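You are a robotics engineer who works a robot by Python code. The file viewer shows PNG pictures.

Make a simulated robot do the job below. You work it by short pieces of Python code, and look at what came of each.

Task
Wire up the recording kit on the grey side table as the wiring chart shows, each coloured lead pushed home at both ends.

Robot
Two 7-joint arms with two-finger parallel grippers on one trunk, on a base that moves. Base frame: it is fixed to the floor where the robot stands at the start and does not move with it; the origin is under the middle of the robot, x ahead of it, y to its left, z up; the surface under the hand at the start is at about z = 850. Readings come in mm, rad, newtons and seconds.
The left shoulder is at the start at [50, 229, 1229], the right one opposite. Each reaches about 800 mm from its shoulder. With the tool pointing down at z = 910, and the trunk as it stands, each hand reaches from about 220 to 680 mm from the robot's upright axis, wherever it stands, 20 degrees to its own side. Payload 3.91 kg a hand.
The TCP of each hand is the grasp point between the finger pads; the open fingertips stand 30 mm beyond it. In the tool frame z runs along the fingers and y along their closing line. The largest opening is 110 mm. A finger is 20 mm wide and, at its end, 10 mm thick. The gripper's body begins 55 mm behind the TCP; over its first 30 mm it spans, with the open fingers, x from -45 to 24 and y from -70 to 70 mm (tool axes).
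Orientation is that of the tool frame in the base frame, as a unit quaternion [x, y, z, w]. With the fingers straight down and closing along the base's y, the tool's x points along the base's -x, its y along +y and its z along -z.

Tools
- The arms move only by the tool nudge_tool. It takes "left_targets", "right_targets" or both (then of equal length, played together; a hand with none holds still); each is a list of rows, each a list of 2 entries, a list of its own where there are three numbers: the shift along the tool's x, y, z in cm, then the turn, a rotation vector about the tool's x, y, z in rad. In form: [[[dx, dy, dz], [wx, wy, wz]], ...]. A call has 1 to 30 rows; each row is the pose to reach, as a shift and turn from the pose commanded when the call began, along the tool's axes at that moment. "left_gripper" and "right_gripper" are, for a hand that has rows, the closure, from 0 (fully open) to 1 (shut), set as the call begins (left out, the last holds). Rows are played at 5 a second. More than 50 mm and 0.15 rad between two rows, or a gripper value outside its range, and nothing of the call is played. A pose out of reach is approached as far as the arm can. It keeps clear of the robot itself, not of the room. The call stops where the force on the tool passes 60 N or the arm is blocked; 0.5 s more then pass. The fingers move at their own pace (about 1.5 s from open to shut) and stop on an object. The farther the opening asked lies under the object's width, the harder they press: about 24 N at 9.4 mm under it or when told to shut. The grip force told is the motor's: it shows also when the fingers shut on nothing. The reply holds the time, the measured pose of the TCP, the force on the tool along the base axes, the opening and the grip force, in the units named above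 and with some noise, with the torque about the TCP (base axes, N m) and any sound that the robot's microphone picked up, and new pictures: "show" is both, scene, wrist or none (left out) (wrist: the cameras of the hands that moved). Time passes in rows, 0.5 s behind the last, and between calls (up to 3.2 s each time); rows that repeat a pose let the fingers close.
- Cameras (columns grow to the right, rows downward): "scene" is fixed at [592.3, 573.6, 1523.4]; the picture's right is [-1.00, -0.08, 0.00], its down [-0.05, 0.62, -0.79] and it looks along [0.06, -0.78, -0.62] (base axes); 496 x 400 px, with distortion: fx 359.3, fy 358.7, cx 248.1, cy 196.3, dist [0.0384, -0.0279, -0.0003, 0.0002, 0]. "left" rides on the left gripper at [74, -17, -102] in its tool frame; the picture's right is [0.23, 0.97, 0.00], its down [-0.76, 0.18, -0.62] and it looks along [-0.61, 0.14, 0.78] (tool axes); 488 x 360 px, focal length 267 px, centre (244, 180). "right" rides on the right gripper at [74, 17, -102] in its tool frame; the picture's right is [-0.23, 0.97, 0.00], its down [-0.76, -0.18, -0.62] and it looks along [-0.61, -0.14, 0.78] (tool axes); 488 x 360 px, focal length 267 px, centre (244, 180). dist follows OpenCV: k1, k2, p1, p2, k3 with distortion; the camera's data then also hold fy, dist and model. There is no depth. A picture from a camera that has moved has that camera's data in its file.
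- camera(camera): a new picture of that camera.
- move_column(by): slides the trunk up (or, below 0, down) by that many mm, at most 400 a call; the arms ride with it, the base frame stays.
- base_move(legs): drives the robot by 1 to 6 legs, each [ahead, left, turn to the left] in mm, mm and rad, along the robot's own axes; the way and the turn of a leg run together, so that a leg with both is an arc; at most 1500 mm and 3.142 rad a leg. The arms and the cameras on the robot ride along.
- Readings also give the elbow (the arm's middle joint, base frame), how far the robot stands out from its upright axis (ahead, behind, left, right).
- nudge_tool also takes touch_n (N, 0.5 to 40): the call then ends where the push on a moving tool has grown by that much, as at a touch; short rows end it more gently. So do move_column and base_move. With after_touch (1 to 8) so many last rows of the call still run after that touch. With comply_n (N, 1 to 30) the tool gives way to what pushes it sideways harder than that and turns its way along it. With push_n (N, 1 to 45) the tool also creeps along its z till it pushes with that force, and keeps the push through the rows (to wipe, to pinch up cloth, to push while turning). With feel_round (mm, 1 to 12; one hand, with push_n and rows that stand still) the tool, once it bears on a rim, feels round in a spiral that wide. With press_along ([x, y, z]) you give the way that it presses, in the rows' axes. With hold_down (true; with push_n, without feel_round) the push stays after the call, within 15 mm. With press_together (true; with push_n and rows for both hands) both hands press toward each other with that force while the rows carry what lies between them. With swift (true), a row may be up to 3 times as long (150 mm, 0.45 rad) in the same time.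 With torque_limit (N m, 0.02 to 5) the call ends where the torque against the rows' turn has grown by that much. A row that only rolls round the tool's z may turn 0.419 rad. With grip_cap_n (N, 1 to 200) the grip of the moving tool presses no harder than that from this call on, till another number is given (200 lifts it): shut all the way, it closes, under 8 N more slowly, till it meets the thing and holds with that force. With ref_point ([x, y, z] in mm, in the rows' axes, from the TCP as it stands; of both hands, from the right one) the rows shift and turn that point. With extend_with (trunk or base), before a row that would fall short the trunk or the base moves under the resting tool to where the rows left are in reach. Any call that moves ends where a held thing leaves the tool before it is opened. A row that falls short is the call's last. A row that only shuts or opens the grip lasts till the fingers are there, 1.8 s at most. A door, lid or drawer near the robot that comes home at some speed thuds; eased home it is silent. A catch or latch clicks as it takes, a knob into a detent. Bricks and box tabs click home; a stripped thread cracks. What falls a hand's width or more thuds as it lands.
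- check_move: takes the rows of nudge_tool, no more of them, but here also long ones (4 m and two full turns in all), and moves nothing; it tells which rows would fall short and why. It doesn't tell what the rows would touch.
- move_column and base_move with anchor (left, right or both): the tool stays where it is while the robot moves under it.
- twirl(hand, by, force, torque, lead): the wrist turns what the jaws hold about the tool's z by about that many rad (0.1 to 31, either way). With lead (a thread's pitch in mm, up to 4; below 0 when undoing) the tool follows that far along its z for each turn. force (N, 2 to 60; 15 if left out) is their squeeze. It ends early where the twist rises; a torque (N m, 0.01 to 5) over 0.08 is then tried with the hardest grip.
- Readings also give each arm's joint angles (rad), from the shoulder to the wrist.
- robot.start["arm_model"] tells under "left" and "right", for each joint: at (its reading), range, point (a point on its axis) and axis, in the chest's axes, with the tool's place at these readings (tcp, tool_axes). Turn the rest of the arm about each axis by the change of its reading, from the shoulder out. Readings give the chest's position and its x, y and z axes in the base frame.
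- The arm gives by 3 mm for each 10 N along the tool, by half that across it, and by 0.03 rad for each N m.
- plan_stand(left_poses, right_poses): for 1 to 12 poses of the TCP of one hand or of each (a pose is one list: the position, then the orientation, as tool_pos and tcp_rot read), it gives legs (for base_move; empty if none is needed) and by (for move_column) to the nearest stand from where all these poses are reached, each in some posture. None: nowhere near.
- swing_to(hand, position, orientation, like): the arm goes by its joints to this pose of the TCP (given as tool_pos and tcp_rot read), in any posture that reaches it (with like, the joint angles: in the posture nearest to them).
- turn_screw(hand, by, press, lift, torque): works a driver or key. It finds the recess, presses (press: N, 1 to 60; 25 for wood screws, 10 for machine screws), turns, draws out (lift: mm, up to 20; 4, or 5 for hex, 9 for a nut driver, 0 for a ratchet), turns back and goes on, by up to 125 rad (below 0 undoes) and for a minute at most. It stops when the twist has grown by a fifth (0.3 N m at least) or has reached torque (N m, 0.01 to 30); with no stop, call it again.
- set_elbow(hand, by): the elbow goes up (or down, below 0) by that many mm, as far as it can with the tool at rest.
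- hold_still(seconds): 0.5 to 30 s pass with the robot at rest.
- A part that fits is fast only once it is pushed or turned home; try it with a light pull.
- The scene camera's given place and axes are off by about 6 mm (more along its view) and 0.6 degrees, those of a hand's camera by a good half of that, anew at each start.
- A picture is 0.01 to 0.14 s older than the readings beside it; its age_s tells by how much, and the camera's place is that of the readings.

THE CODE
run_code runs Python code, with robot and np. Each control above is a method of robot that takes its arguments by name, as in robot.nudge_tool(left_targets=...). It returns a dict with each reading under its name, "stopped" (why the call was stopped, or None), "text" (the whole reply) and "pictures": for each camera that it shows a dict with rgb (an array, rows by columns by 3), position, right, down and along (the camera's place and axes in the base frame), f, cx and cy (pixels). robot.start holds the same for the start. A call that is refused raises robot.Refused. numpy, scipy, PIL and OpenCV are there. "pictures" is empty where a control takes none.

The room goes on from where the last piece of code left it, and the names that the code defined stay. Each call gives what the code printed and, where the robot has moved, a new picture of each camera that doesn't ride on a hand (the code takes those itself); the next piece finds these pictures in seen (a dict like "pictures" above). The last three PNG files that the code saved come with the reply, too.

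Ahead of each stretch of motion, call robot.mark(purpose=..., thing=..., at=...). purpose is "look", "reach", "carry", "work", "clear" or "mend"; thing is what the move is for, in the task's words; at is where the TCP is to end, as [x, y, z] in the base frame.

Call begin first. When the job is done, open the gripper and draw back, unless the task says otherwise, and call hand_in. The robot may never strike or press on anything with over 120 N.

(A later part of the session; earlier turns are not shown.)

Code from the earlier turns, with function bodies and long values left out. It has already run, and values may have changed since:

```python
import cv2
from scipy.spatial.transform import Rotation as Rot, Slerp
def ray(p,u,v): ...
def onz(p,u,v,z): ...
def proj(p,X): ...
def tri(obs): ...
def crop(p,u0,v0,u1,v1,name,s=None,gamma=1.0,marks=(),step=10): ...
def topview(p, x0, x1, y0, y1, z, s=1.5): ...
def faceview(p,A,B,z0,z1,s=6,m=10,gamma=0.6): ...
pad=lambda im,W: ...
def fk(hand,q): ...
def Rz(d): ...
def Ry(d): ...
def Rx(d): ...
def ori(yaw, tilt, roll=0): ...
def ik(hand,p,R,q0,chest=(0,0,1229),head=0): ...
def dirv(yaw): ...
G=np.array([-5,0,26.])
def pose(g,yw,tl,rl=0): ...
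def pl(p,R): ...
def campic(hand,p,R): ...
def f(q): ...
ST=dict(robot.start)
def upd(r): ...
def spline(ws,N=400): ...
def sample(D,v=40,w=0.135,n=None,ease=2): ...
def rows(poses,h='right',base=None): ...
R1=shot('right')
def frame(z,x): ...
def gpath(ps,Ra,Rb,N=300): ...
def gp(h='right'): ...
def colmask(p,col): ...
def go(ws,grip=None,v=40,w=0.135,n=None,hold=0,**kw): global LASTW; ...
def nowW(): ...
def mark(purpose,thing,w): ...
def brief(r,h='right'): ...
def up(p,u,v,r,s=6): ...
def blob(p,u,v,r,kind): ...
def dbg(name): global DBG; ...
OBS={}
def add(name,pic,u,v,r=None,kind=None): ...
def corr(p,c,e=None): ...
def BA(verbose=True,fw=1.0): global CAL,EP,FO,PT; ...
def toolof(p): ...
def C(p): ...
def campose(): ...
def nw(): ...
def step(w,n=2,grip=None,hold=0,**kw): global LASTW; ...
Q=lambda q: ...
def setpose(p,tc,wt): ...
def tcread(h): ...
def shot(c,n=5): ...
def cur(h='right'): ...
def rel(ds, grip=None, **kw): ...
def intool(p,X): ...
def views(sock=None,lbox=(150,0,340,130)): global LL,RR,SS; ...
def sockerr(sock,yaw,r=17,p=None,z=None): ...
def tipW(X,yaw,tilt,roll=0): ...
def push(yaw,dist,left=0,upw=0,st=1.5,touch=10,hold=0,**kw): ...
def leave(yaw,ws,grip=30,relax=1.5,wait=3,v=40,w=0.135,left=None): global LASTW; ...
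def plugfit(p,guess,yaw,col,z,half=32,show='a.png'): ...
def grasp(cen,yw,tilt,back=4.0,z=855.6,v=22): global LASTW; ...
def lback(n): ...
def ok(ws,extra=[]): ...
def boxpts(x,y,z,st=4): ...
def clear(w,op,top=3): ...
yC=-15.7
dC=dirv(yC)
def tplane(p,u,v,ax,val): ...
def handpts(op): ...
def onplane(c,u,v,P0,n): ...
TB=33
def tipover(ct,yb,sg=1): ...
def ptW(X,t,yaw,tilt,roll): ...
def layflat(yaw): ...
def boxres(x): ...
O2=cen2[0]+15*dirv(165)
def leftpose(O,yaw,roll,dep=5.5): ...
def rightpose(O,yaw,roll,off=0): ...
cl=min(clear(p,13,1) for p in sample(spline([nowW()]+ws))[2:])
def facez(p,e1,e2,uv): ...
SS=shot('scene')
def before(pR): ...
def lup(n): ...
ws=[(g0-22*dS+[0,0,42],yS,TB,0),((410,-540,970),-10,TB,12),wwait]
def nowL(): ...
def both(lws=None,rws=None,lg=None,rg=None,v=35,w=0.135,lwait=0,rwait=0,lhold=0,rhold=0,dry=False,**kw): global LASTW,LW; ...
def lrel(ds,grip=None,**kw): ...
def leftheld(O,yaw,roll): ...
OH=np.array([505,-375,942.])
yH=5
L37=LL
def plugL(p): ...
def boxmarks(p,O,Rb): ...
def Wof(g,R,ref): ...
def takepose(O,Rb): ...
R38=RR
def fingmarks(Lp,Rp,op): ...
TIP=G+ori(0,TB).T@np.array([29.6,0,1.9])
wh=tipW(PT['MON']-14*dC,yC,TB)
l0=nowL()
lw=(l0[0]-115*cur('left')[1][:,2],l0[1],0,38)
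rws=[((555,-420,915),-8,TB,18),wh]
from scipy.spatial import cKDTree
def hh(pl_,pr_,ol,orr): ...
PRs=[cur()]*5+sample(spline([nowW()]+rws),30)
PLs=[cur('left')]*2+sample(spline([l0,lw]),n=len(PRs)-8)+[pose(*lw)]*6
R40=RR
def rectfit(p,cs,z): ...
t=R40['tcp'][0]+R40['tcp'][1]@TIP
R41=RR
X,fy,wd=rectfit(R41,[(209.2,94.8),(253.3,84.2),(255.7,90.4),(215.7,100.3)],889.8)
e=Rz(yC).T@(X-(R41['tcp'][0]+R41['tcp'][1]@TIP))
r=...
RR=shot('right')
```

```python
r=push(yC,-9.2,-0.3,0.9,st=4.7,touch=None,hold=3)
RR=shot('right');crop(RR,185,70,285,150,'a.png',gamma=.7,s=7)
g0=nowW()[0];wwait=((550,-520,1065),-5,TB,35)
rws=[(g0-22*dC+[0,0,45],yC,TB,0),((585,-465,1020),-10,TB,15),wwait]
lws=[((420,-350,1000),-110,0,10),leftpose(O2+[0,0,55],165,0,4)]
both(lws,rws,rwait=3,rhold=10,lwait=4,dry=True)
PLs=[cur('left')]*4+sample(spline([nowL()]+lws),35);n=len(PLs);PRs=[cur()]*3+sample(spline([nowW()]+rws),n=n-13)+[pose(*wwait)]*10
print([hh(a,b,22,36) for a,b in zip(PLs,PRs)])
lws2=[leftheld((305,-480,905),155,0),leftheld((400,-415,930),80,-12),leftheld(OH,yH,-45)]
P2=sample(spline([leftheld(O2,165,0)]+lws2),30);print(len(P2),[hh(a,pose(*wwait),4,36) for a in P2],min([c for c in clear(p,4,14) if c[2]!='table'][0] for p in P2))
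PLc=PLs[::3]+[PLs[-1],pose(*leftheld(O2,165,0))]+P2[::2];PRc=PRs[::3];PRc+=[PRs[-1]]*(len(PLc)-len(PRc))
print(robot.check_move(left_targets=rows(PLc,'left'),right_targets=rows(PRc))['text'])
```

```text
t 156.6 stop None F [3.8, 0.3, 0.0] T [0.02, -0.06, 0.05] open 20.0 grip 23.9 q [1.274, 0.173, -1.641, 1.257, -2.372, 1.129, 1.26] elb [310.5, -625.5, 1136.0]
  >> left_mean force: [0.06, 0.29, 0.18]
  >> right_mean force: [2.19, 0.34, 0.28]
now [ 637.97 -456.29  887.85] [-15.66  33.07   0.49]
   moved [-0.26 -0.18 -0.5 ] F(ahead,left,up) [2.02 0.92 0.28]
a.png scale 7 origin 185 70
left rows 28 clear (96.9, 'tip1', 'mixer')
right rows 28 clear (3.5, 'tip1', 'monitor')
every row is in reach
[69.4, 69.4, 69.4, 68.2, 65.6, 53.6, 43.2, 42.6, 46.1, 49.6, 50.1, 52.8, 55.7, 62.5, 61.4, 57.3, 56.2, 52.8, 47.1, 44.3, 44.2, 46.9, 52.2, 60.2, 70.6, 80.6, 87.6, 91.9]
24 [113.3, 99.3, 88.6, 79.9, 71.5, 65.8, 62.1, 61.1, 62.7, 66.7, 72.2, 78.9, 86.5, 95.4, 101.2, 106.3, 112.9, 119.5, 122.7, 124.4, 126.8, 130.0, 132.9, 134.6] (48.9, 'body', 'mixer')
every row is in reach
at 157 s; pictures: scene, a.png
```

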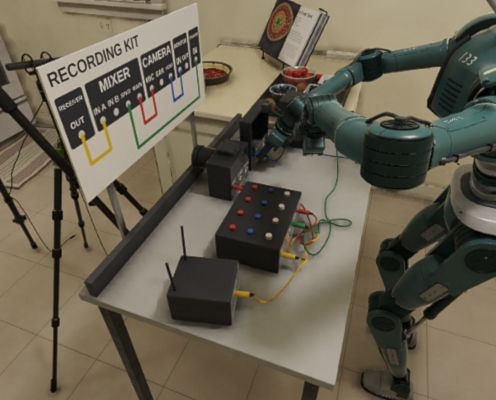

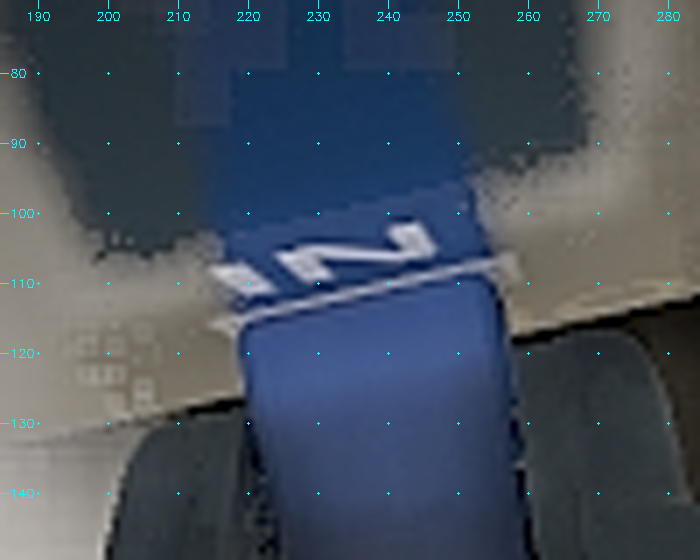

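```python
robot.mark(purpose='reach',thing='blue lead, second plug',at=[float(x) for x in pose(*leftpose(O2,165,0,4))[0]])
both(lws,rws,rg=36,rwait=3,rhold=10,lwait=4)
LL=shot('left');L42=LL;crop(LL,100,0,400,220,'a.png',gamma=.7,marks=[proj(C(LL),O2+[0,0,10])])
cenL,ywL,L,W=plugfit(LL,O2-15*dirv(165),165,'b',866,half=40,show='b.png')
RR=shot('right');crop(RR,0,0,488,260,'c.png',gamma=.7,step=20,s=3)
```

```text
left rows 28 clear (96.9, 'tip1', 'mixer')
right rows 28 clear (3.5, 'tip1', 'monitor')
every row is in reach
t 162.9 stop None F [-1.1, -0.6, 0.3] T [0.01, -0.01, 0.0] open 22.2 grip 0.0 q [1.634, -0.274, -1.922, 1.62, -1.524, 1.206, 1.932] elb [429.6, -253.9, 1238.1]
left [ 277.96 -491.26  915.73] [-14.9   0.1   0.2] aim [ 277.05 -490.5   915.9 ]
t 162.9 stop None F [-0.2, -0.1, -1.1] T [-0.02, -0.01, -0.01] open 36.0 grip 0.1 q [1.295, 0.843, -1.255, 1.838, -1.724, 0.908, 0.915] elb [177.3, -774.0, 1174.5]
now [ 548.26 -518.74 1065.6 ] [-5.15 33.18 35.01]
aim [ 550 -520 1065]
a.png scale 4 origin 100 0
plug [ 307.25 -495.64  866.  ] yaw 177.0 L,W 32.20513938989715 12.470860120497717
c.png scale 3 origin 0 0
at 163 s; pictures: scene, a.png, b.png, c.png
```

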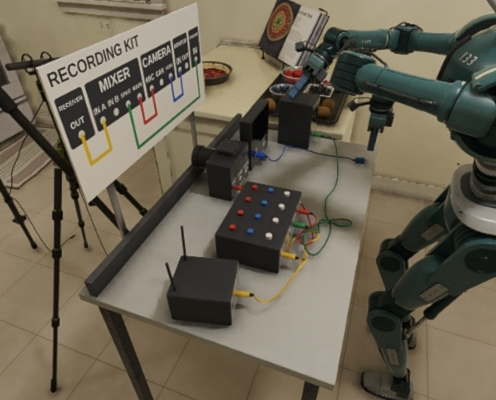

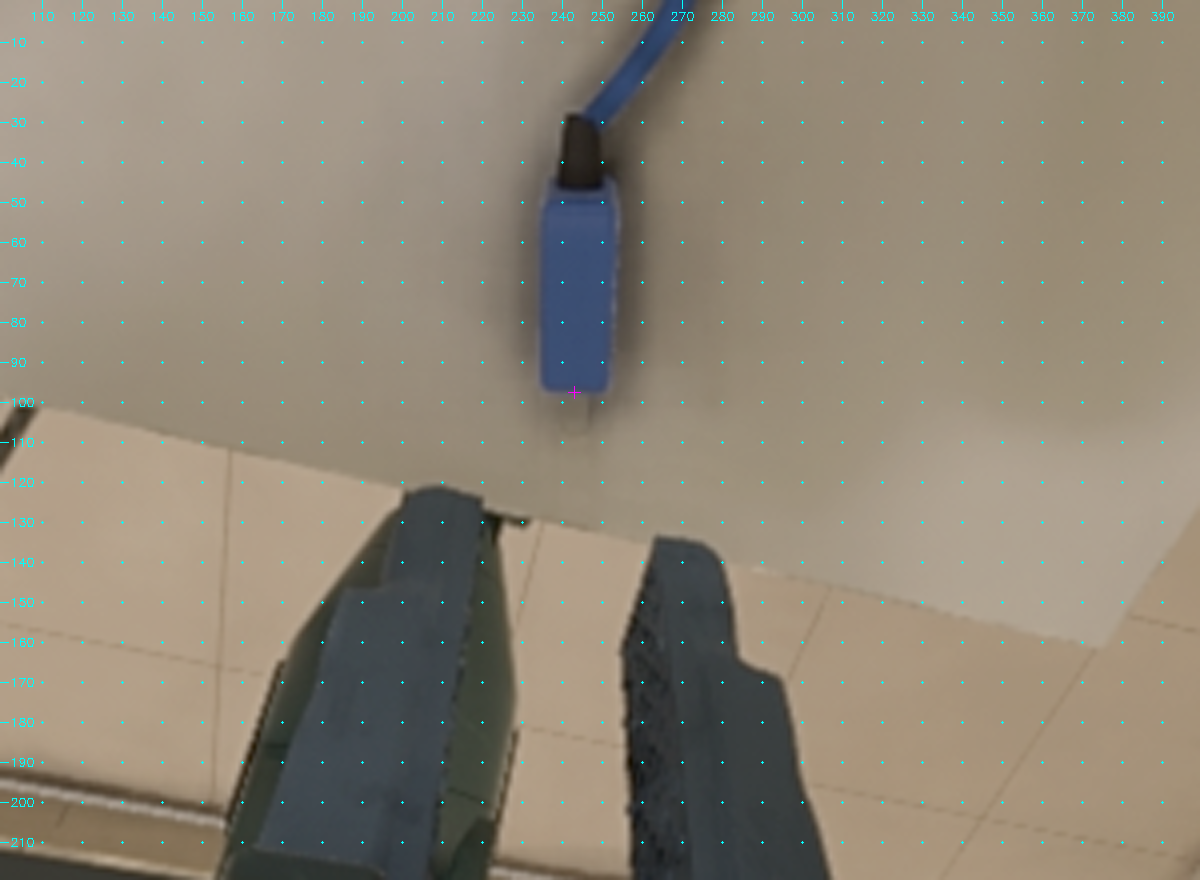

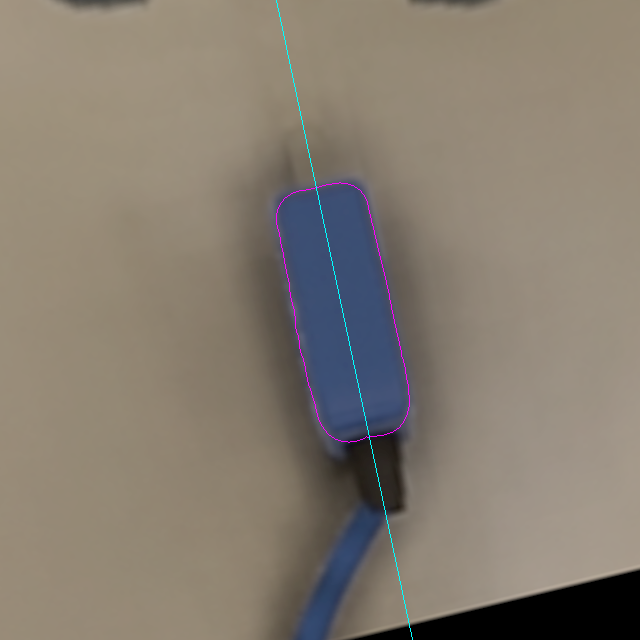

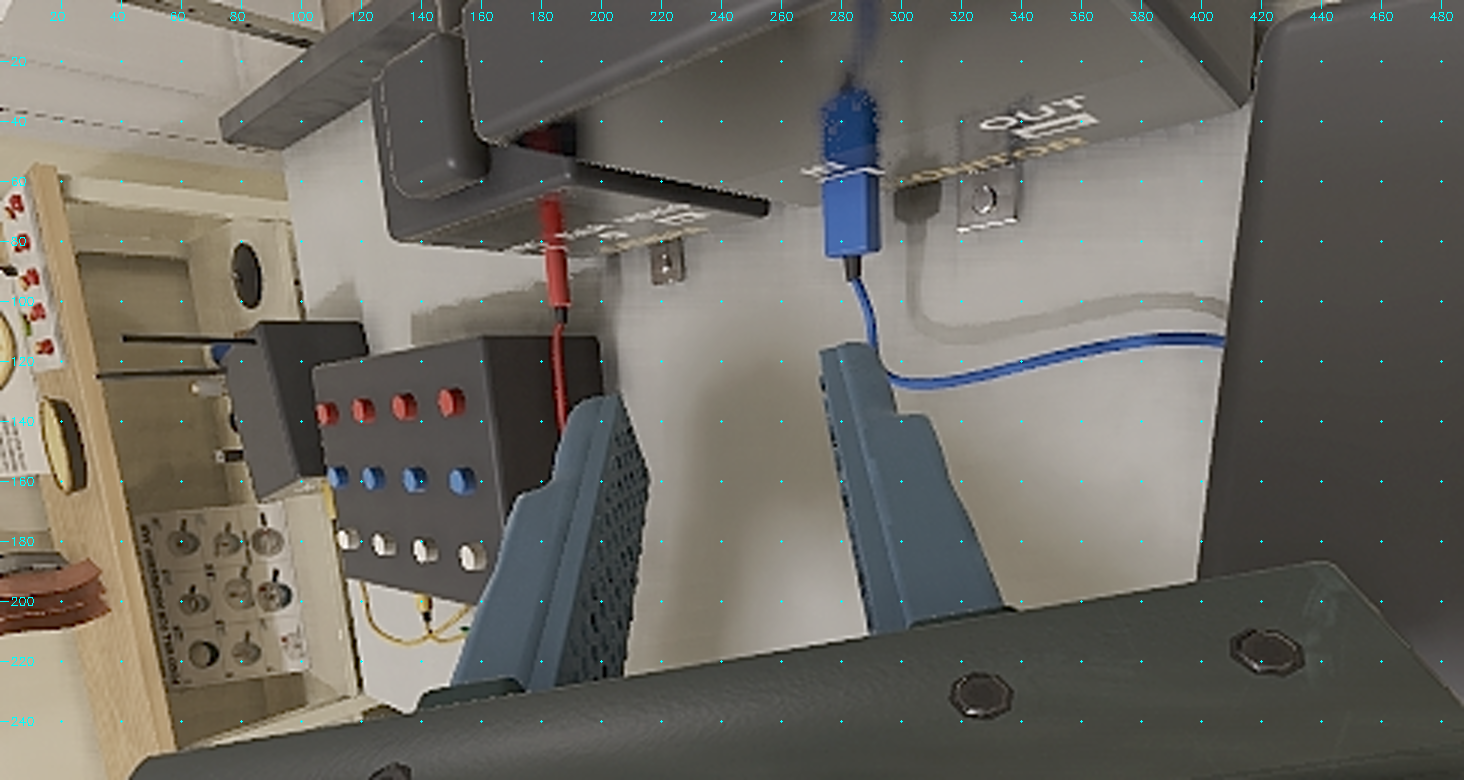

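```python
O2=onz(C(L42),243,97,870.8);O2[2]=860.7;y2_=ywL;print(O2)
both([leftpose(O2-0.3*dirv(y2_),y2_,0,4)],v=25)
LL=shot('left');L43=LL;crop(LL,180,40,310,190,'a.png',gamma=.7,marks=[(245,138.7)])
```

```text
[ 293.49 -494.74  860.7 ]
left rows 4 clear (101.5, 'cam', 'speaker')
every row is in reach
t 164.2 stop None F [0.3, 0.9, -0.2] T [0.0, 0.02, 0.02] open 22.2 grip 0.1 q [1.48, -0.293, -1.99, 1.539, -1.651, 1.18, 2.133] elb [423.5, -260.9, 1196.8]
left [ 276.63 -493.47  860.18] [-2.9   0.16  0.17] aim [ 277.31 -493.88  860.9 ]
a.png scale 7 origin 180 40
at 164 s; pictures: scene, a.png
```

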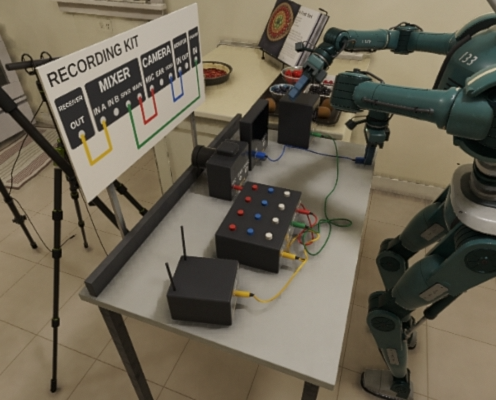

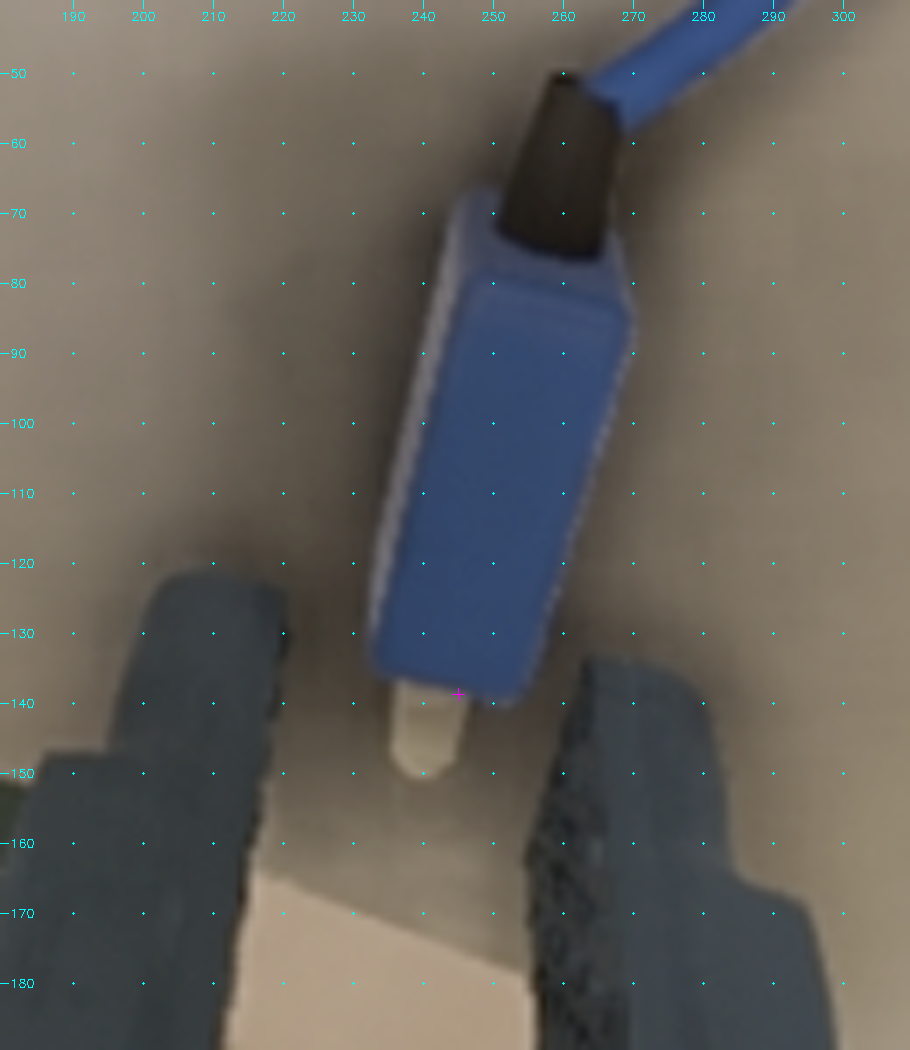

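```python
lrel([(-0.2,0,0)]*3,grip=0)
L44=shot('left');crop(L44,180,40,310,190,'c.png',gamma=.7,s=5,marks=[(243.7,136.5)])
assert 2.5<ST['left_opening']<5.5
lws2=[leftheld((305,-482,898),165,0),leftheld((400,-420,922),85,-12),leftheld(OH,yH,-45)]
rws2=[((490,-440,1010),2,TB,42),rightpose(OH,yH,-45,28)]
PLs=sample(spline([nowL()]+lws2),30);n=len(PLs);PRs=[cur()]*(n-10)+sample(spline([nowW()]+rws2),n=13);PLs+=[PLs[-1]]*3
d=[hh(a,b,4,36) for a,b in zip(PLs,PRs)];print(n,d);assert min(d[:-4])>30 and min(d)>10
robot.mark(purpose='carry',thing='blue lead, second plug passed to the right hand',at=[float(x) for x in pose(*lws2[-1])[0]])
both(lws2,rws2,v=30,lhold=3,rwait=n-10)
LL=shot('left');RR=shot('right');L45=LL;R45=RR
O_,Rb=plugL(LL);print(O_)
crop(LL,130,0,330,190,'a.png',gamma=.7,marks=boxmarks(LL,O_,Rb));crop(RR,170,50,320,210,'b.png',gamma=.7,marks=boxmarks(RR,O_,Rb))
```

```text
t 165.8 stop None F [0.8, 0.0, -1.2] T [-0.03, 0.0, 0.0] open 3.2 grip 23.8 q [1.48, -0.293, -1.991, 1.539, -1.651, 1.18, 2.133] elb [423.5, -260.9, 1196.8]
  >> left_mean force: [0.21, 0.16, 0.39]
  >> right_mean force: [0.78, 0.15, -0.14]
c.png scale 5 origin 180 40
25 [116.1, 100.6, 90.1, 83.0, 77.0, 70.8, 64.7, 60.7, 59.1, 60.1, 63.5, 68.9, 75.9, 84.1, 93.0, 96.0, 91.5, 82.6, 67.7, 53.7, 43.2, 38.4, 39.8, 45.4, 44.4, 33.2, 24.9, 22.0]
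left rows 28 clear (48.9, 'body', 'mixer')
right rows 28 clear (21.0, 'rail', 'speaker')
every row is in reach
t 171.8 stop None F [0.2, -0.3, -0.1] T [0.02, 0.02, -0.03] open 3.2 grip 24.4 q [1.834, 0.595, -2.382, 1.916, -1.983, 0.099, -1.11] elb [478.7, 8.3, 1285.1]
left [ 523.03 -374.36  941.05] [-174.31    0.79   45.2 ] aim [ 522.13 -373.68  941.82]
t 171.8 stop None F [-0.6, -0.1, -0.3] T [-0.03, 0.01, 0.05] open 36.0 grip 0.1 q [0.997, 0.768, -1.386, 2.012, -2.007, 0.613, 1.038] elb [168.8, -753.0, 1105.3]
now [ 469.99 -392.15  956.25] [ 4.86 32.73 44.59]
aim [ 471.68 -392.81  956.84]
[ 505.91 -375.71  941.4 ]
a.png scale 5 origin 130 0
b.png scale 6 origin 170 50
at 172 s; pictures: scene, c.png, a.png, b.png
```

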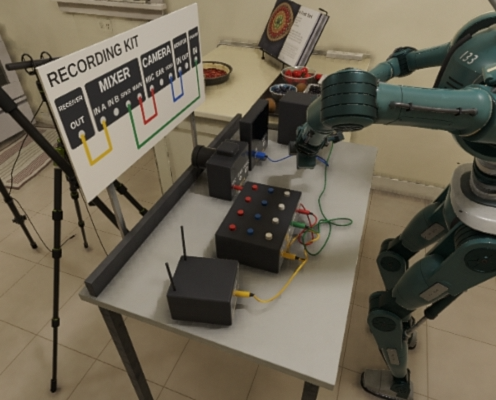

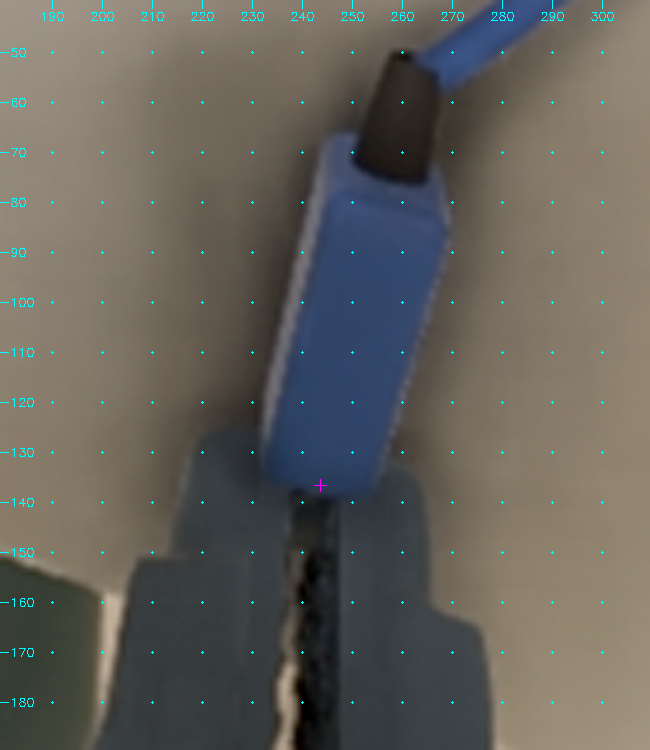

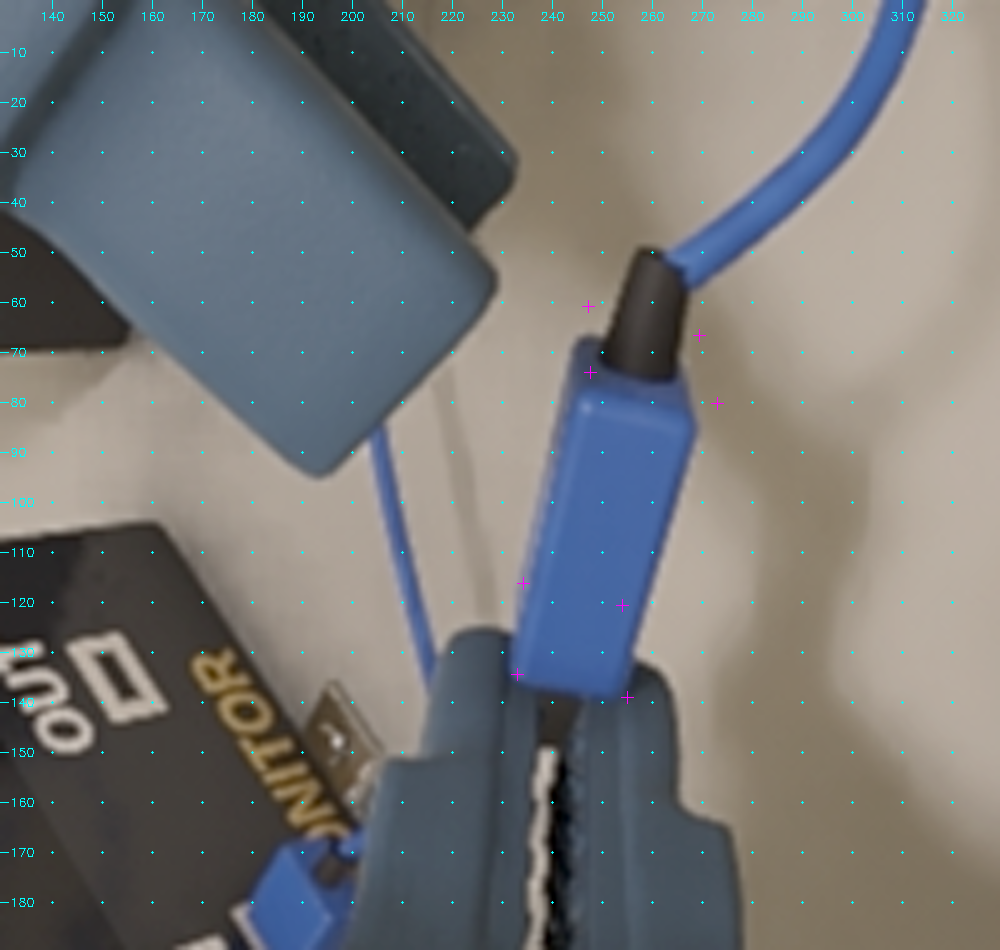

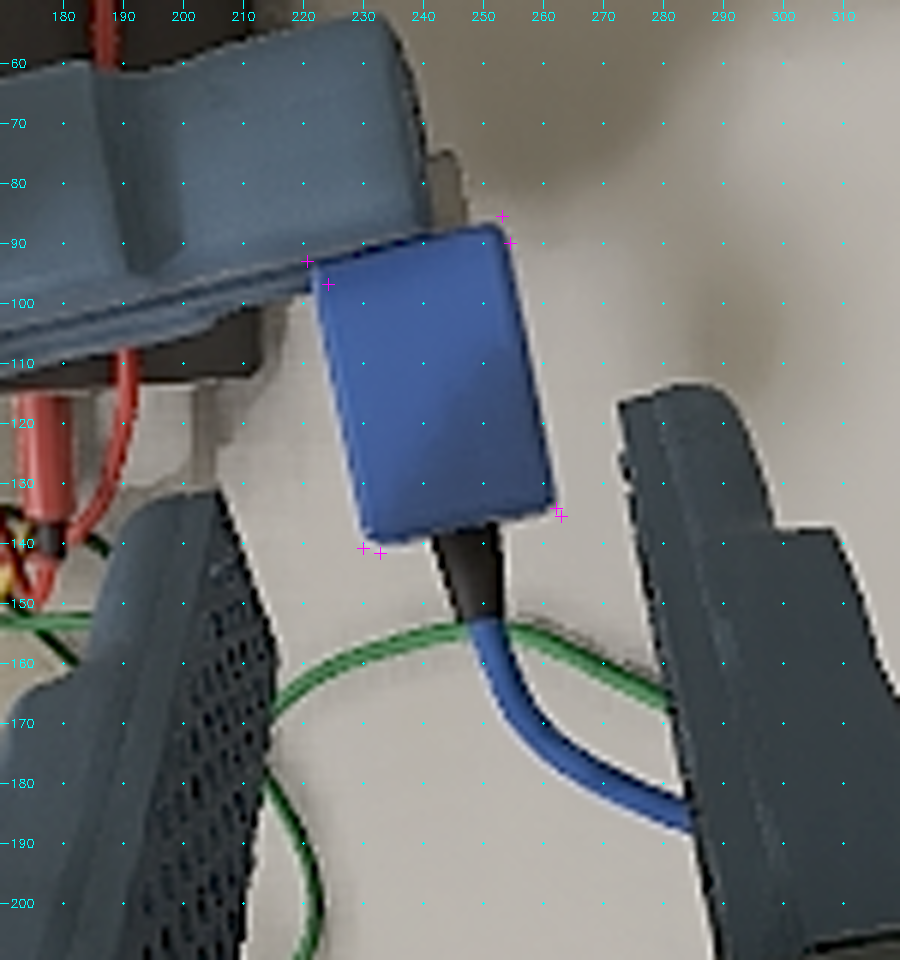

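```python
Ofit=onplane(C(R45),237,90.3,O_+Rb@[0,-5.2,0],Rb[:,1])+Rb@[0,5.2,0];print(Rb.T@(Ofit-O_))
wt_=takepose(Ofit,Rb)
mark('reach','blue lead, plug body',wt_)
both(None,[wt_],v=12)
RR=shot('right');DBG=[];dc=blob(RR,242,138,38,'bo')-blob(R38,242,138,38,'bo');print('shift against the first handover, px',dc);dbg('c.png')
crop(RR,170,50,320,210,'b.png',gamma=.7)
assert np.abs(dc).max()<5
R_=cur()[1];corr_=R_[:,1]*(0.974*dc[0]-0.228*dc[1])*0.55
r=rel([corr_]*3,grip=0)
RR=shot('right');LL=shot('left');R46=RR;L46=LL
O_,Rb=plugL(LL);OR=intool(RR,O_);RbR=RR['tcp'][1].T@Rb
print('O rel G',ori(0,TB)@(OR-G),'plug turn in hand',Rot.from_matrix(ori(0,TB)@RbR@Rx(90)).as_euler('ZYX',degrees=True))
crop(LL,190,30,300,160,'a.png',gamma=.7,marks=fingmarks(LL,RR,ST['right_opening']));crop(RR,170,50,320,210,'b.png',gamma=.7)
```

```text
[-0.47 -0.    0.07]
right rows 4 clear (42.1, 'cam', 'speaker')
every row is in reach
t 173.0 stop None F [0.0, 0.9, 0.4] T [-0.05, -0.01, 0.0] open 36.0 grip 0.1 q [0.981, 0.684, -1.396, 1.923, -2.021, 0.602, 1.025] elb [189.0, -741.2, 1095.3]
now [ 487.02 -377.35  939.5 ] [ 4.61 32.32 44.85]
aim [ 486.04 -375.68  939.87]
shift against the first handover, px [-1.57  2.74]
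b.png scale 6 origin 170 50
t 173.7 stop None F [-0.3, -0.7, 0.4] T [-0.03, 0.01, -0.02] open 20.1 grip 23.8 q [0.981, 0.682, -1.395, 1.925, -2.025, 0.607, 1.03] elb [186.1, -740.8, 1096.5]
  >> left_mean force: [0.15, 0.27, 0.67]
  >> right_mean force: [0.67, -0.01, -0.22]
now [ 486.77 -376.67  940.16] [ 4.44 32.05 44.85]
O rel G [19.1   0.56  1.77] plug turn in hand [ 0.09 -0.06 -0.07]
a.png scale 8 origin 190 30
b.png scale 6 origin 170 50
at 174 s; pictures: scene, c.png, a.png, b.png
```

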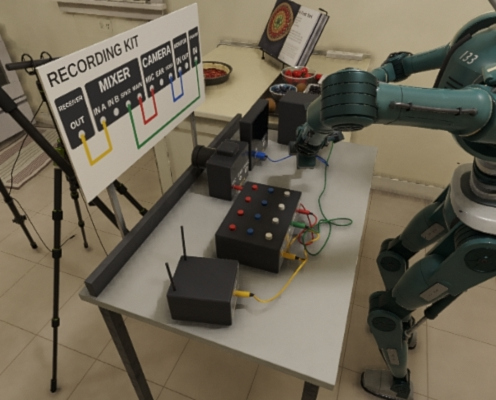

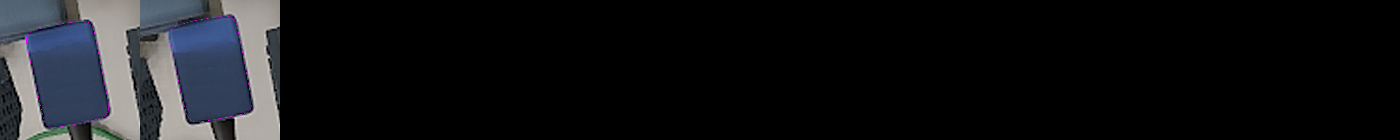

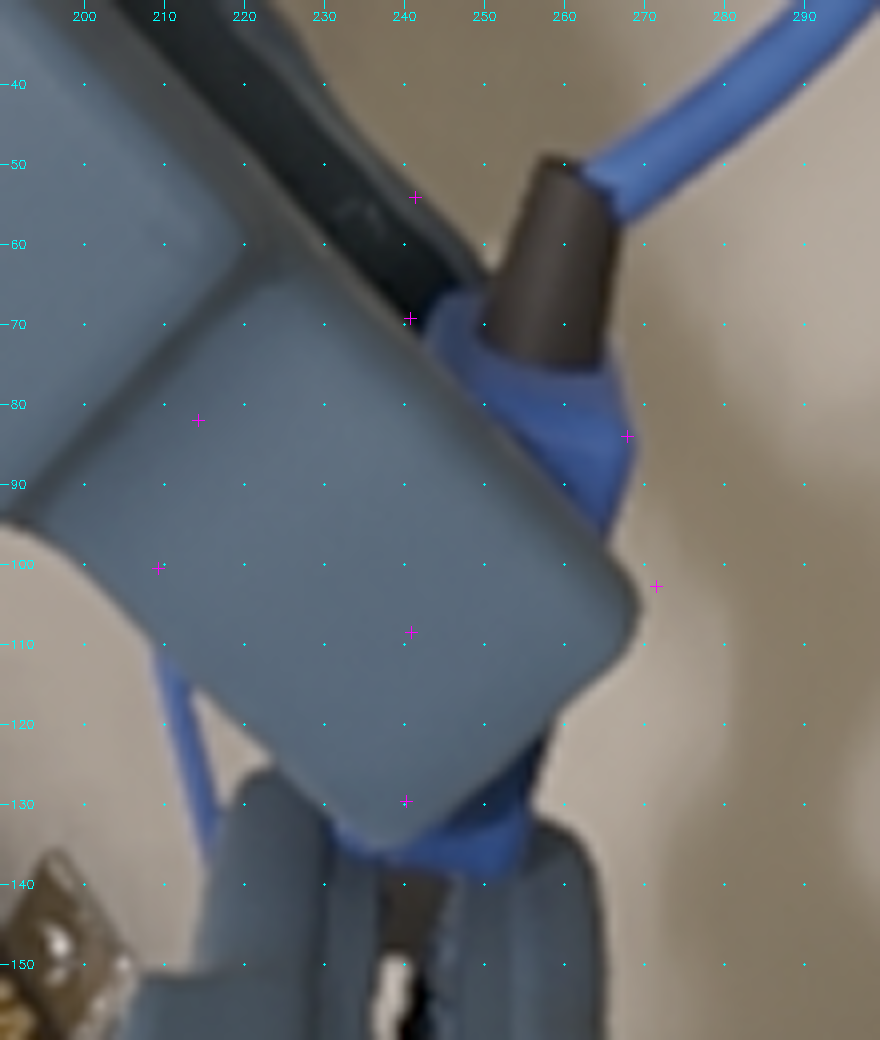

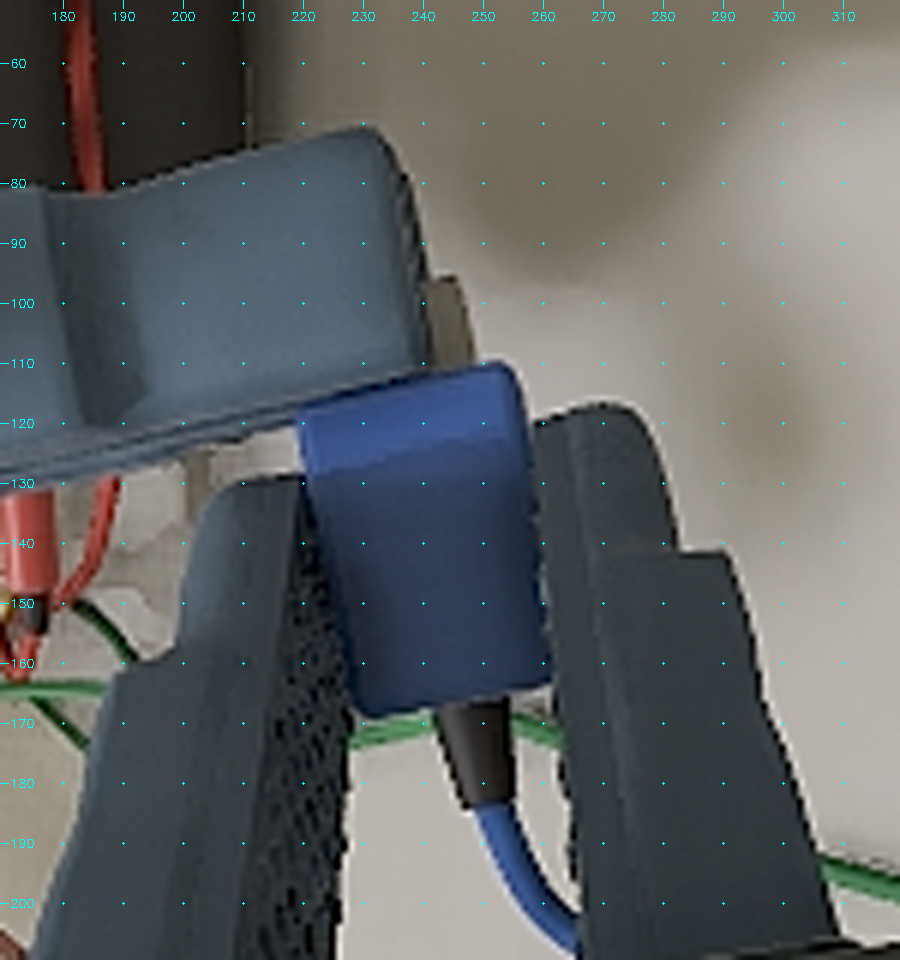

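```python
TIP=G+ori(0,TB).T@np.array([28.7,0,1.7])
PT['VID']=np.array([683.5,-370.3,889.6])
wh=tipW(PT['VID']-9*dC,yC,TB)
l0=nowL();lws=[(l0[0]-70*cur('left')[1][:,2],l0[1],0,38),((505,-150,1080),l0[1],0,20)]
rws=[((575,-358,912),-8,TB,18),wh]
PRs=[cur()]*6+sample(spline([nowW()]+rws),24);PLs=[cur('left')]*2+sample(spline([l0]+lws),n=len(PRs)-2)
d=[hh(a,b,22,20) for a,b in zip(PLs,PRs)];print(d);assert min(d[6:])>30
mark('carry','blue lead to CAMERA VIDEO',wh)
both(lws,rws,lg=22,v=26,lwait=2,rwait=6)
views('VID',lbox=None);R47=RR
crop(LL,0,0,488,260,'b.png',gamma=.7,step=40,s=3)
```

```text
[8.5, 8.5, 10.4, 11.1, 27.3, 47.0, 65.0, 60.8, 56.7, 67.1, 74.7, 91.4, 104.7, 102.3, 102.8]
left rows 15 clear (48.2, 'body', 'mixer')
right rows 15 clear (23.7, 'tip-1', 'camera')
every row is in reach
t 177.7 stop None F [1.8, -0.2, 0.0] T [0.0, 0.01, 0.0] open 22.4 grip 0.0 q [2.222, 1.319, -2.082, 2.201, -1.271, 1.244, -1.902] elb [353.8, 192.8, 1276.3]
left [ 503.55 -150.17 1081.15] [-174.46   -0.41   20.17] aim [ 505 -150 1080]
t 177.7 stop None F [0.0, 0.5, -0.2] T [0.03, 0.0, -0.01] open 20.1 grip 23.5 q [1.192, -0.106, -1.527, 1.044, -2.487, 1.232, 1.246] elb [327.3, -538.8, 1115.7]
now [ 647.03 -358.91  889.15] [-15.62  33.03  -0.13]
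aim [ 647.21 -360.1   887.9 ]
a.png scale 5 origin 150 0
c.png scale 3 origin 160 80
b.png scale 3 origin 0 0
at 178 s; pictures: scene, a.png, c.png, b.png
```

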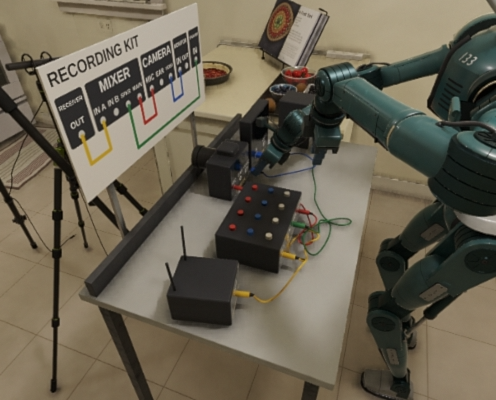

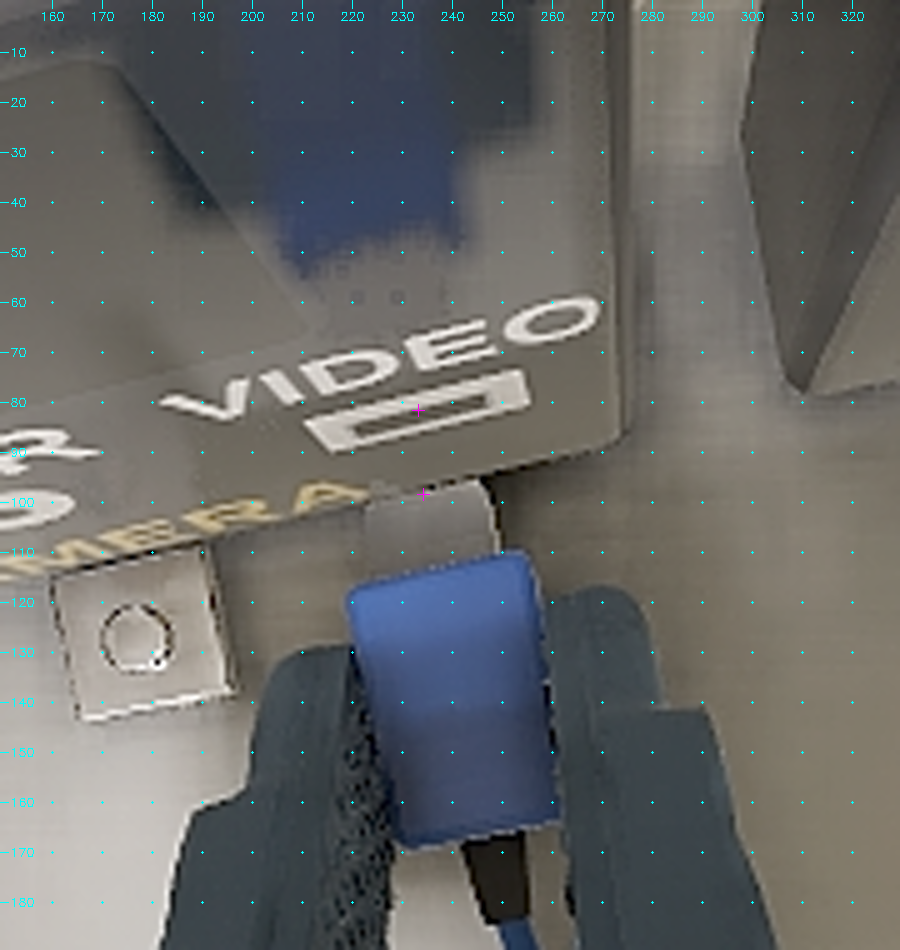

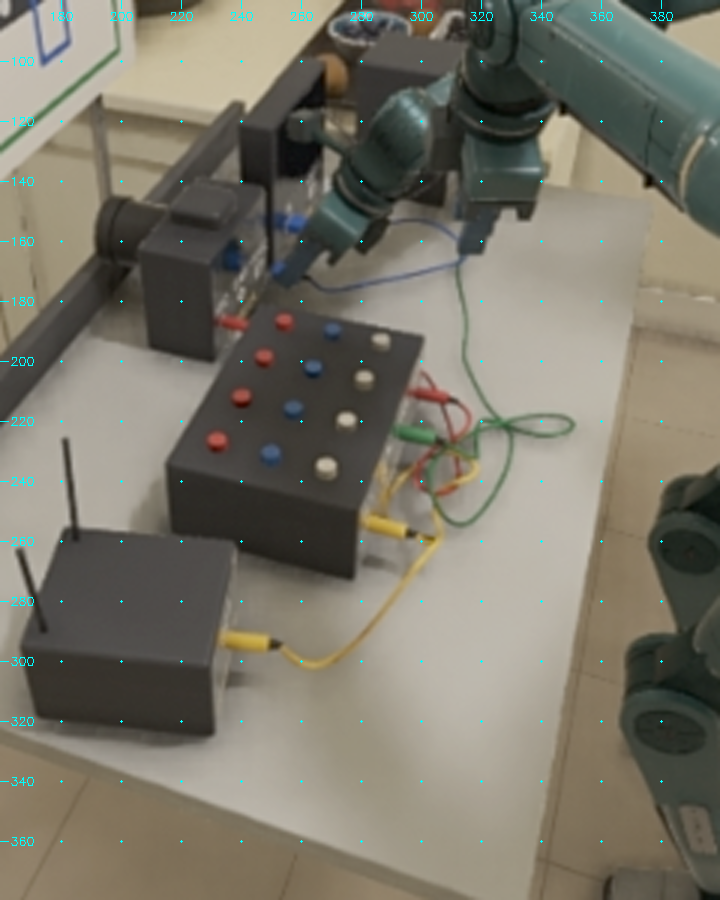

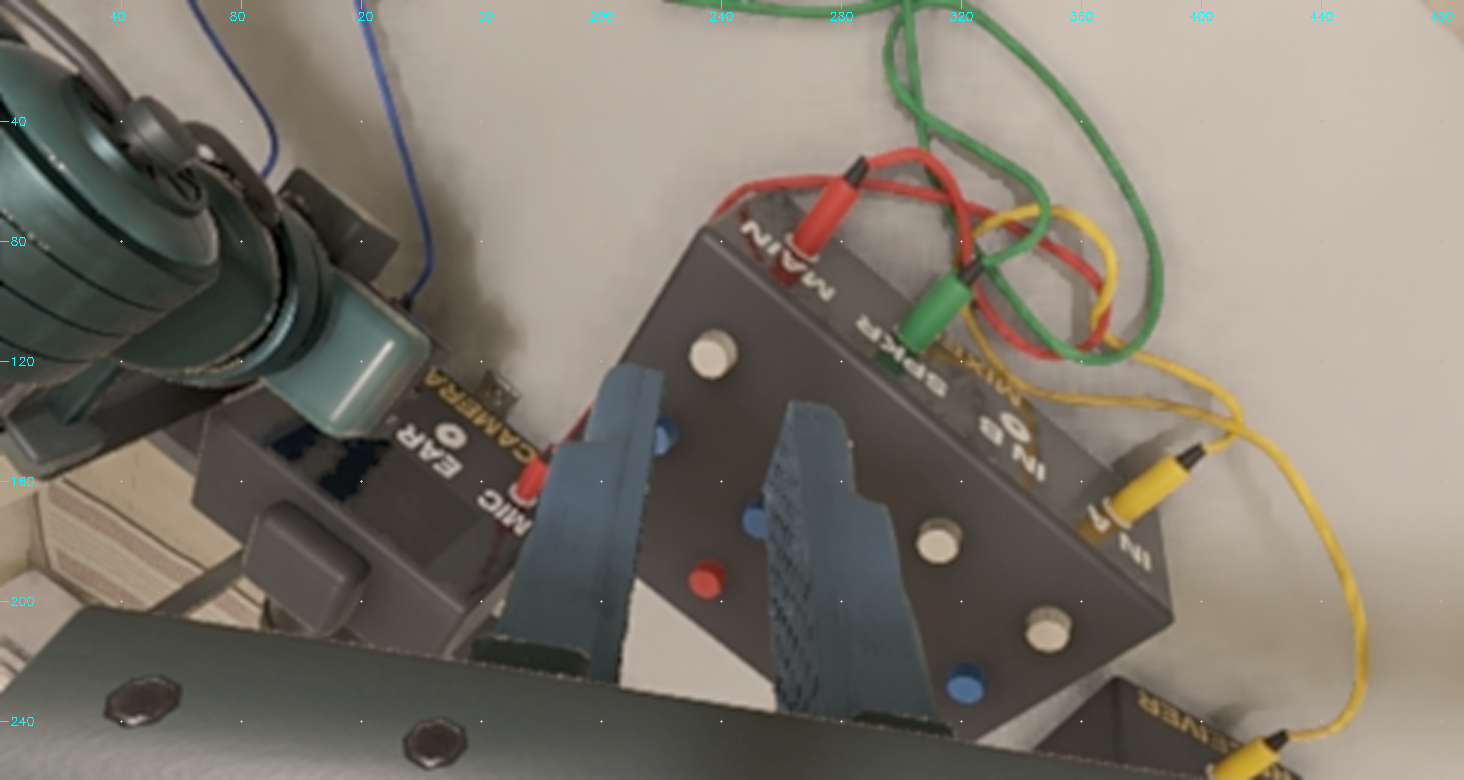

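```python
X,fy,wd=rectfit(R47,[(209.8,83.7),(253.7,73.3),(256,80.2),(216,90.3)],889.6)
e=Rz(yC).T@(X-(R47['tcp'][0]+R47['tcp'][1]@TIP));print(e,fy,wd)
mark('work','blue lead into CAMERA VIDEO',tipW(X+10*dC,yC,TB))
r=push(yC,e[0]+5,e[1],e[2]*0.9,st=2,touch=7)
if r['stopped'] is None:
    r=push(yC,11,0,-0.3,st=3,touch=24,hold=3)
RR=shot('right');crop(RR,185,70,285,150,'a.png',gamma=.7,s=10)
```

```text
[ 9.14 -1.41 -1.27] -15.318744250019812 24.27942690205497
t 179.7 stop None F [-6.2, -0.1, 0.1] T [0.0, 0.13, -0.04] open 20.1 grip 23.7 q [1.197, -0.133, -1.517, 0.963, -2.466, 1.197, 1.203] elb [329.2, -530.9, 1115.7]
now [ 657.89 -363.22  888.53] [-15.69  32.69   0.02]
   moved [13.04 -1.32 -0.9 ] F(ahead,left,up) [-5.94 -1.77  0.1 ]
t 181.3 stop None F [-18.0, 0.0, 0.9] T [-0.04, 0.29, -0.09] open 20.1 grip 24.4 q [1.203, -0.157, -1.508, 0.901, -2.445, 1.18, 1.166] elb [331.0, -525.6, 1119.7]
  >> left_mean force: [0.18, 0.05, 0.31]
  >> right_mean force: [-18.03, 0.62, 1.33]
  >> heard: snap
now [ 664.57 -364.79  888.31] [-15.8   32.17  -0.12]
   moved [ 6.32 -0.3   0.3 ] F(ahead,left,up) [-17.53  -4.28   1.33]
a.png scale 10 origin 185 70
at 181 s; pictures: scene, a.png
```

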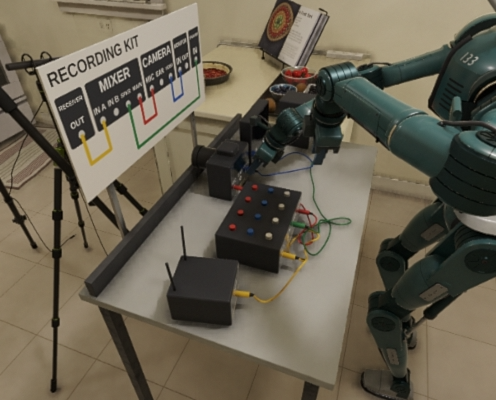

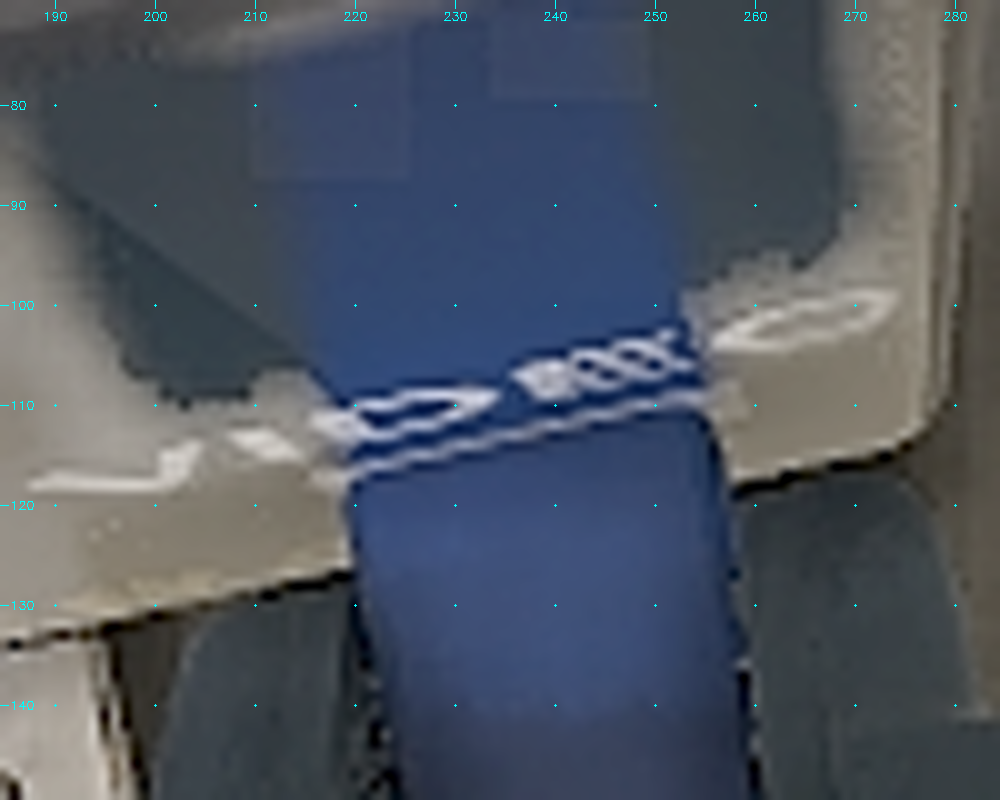

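```python
a0=np.array(ST['right_tool_pos'])
r=push(yC,-9.2,-0.3,0.6,st=4.7,touch=None,hold=3)
Fp=(Rz(yC).T@np.array(r['right_mean force']))[0]
assert Fp>1.3 and 'heard' not in r['text'] and np.linalg.norm(np.array(ST['right_tool_pos'])-a0)<1.5
g0=nowW()[0];wend=((490,-470,1075),-20,48,0)
ws=[(g0-22*dC+[0,0,48],yC,TB,0),((570,-400,1030),-18,40,0),wend]
cl=min(clear(p,40,1) for p in sample(spline([nowW()]+ws))[2:]);print(cl);assert cl[0][0]>15
mark('clear','blue lead',wend)
leave(yC,ws,grip=40,relax=min(Fp/2.3,1.8))
RR=shot('right',8);LL=shot('left',8);SS=shot('scene',10)
crop(RR,0,0,488,240,'a.png',gamma=.7,step=1000,s=3);crop(LL,0,0,488,270,'b.png',gamma=.7,step=1000,s=3);crop(SS,150,70,390,345,'c.png',gamma=.7,step=1000,s=4)
```

```text
t 182.4 stop None F [2.8, 0.2, -0.3] T [0.01, -0.01, 0.02] open 20.1 grip 23.8 q [1.199, -0.138, -1.515, 0.941, -2.468, 1.18, 1.19] elb [330.8, -530.9, 1116.6]
  >> left_mean force: [0.04, 0.03, -0.18]
  >> right_mean force: [2.52, 0.17, 0.12]
now [ 665.15 -364.38  888.04] [-15.56  33.09   0.09]
   moved [-0.17  1.72  0.3 ] F(ahead,left,up) [2.38 0.85 0.12]
Traceback (most recent call last):
  File "code84", line 5, in <module>
    assert Fp>1.3 and 'heard' not in r['text'] and np.linalg.norm(np.array(ST['right_tool_pos'])-a0)<1.5
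           ^^^^^^^^^^^^^^^^^^^^^^^^^^^^^^^^^^^^^^^^^^^^^^^^^^^^^^^^^^^^^^^^^^^^^^^^^^^^^^^^^^^^^^^^^^^^^
AssertionError
at 182 s; pictures: scene
```

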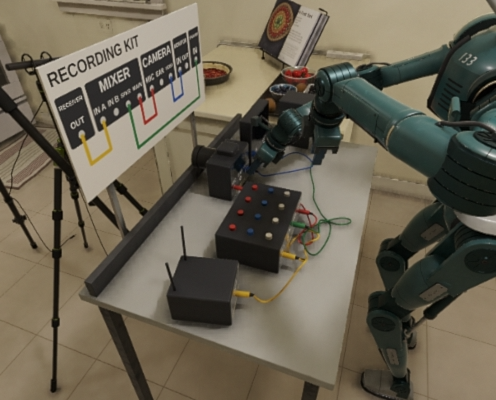

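```python
Ra=RR;RR=shot('right')
A_,B_=[cv2.cvtColor(p['rgb'][100:126,205:275],cv2.COLOR_RGB2GRAY).astype(np.float32) for p in (Ra,RR)]
sh_=cv2.phaseCorrelate(A_,B_)[0];print('socket shift px',sh_);assert np.abs(sh_).max()<2
g0=nowW()[0];wend=((490,-470,1075),-20,48,0)
ws=[(g0-22*dC+[0,0,48],yC,TB,0),((570,-400,1030),-18,40,0),wend]
cl=min(clear(p,40,1) for p in sample(spline([nowW()]+ws))[2:]);print(cl);assert cl[0][0]>15
mark('clear','blue lead',wend)
leave(yC,ws,grip=40,relax=1.0)
RR=shot('right',8);LL=shot('left',8);SS=shot('scene',10)
crop(RR,0,0,488,240,'a.png',gamma=.7,step=1000,s=3);crop(LL,0,0,488,270,'b.png',gamma=.7,step=1000,s=3);crop(SS,150,70,390,345,'c.png',gamma=.7,step=1000,s=4)
```

```text
socket shift px (-0.01646965408973955, 0.46807824184717894)
[(38.7, 'tip-1', 'camera')]
t 185.9 stop None F [-0.2, -0.5, -0.2] T [0.01, 0.03, 0.01] open 40.2 grip 0.1 q [1.527, 0.487, -1.539, 2.204, -2.426, 1.723, 1.669] elb [272.8, -708.8, 1213.0]
13 now [ 487.63 -470.62 1074.56] [-19.98  47.87   0.17]
a.png scale 3 origin 0 0
b.png scale 3 origin 0 0
c.png scale 4 origin 150 70
at 186 s; pictures: scene, a.png, b.png, c.png
```

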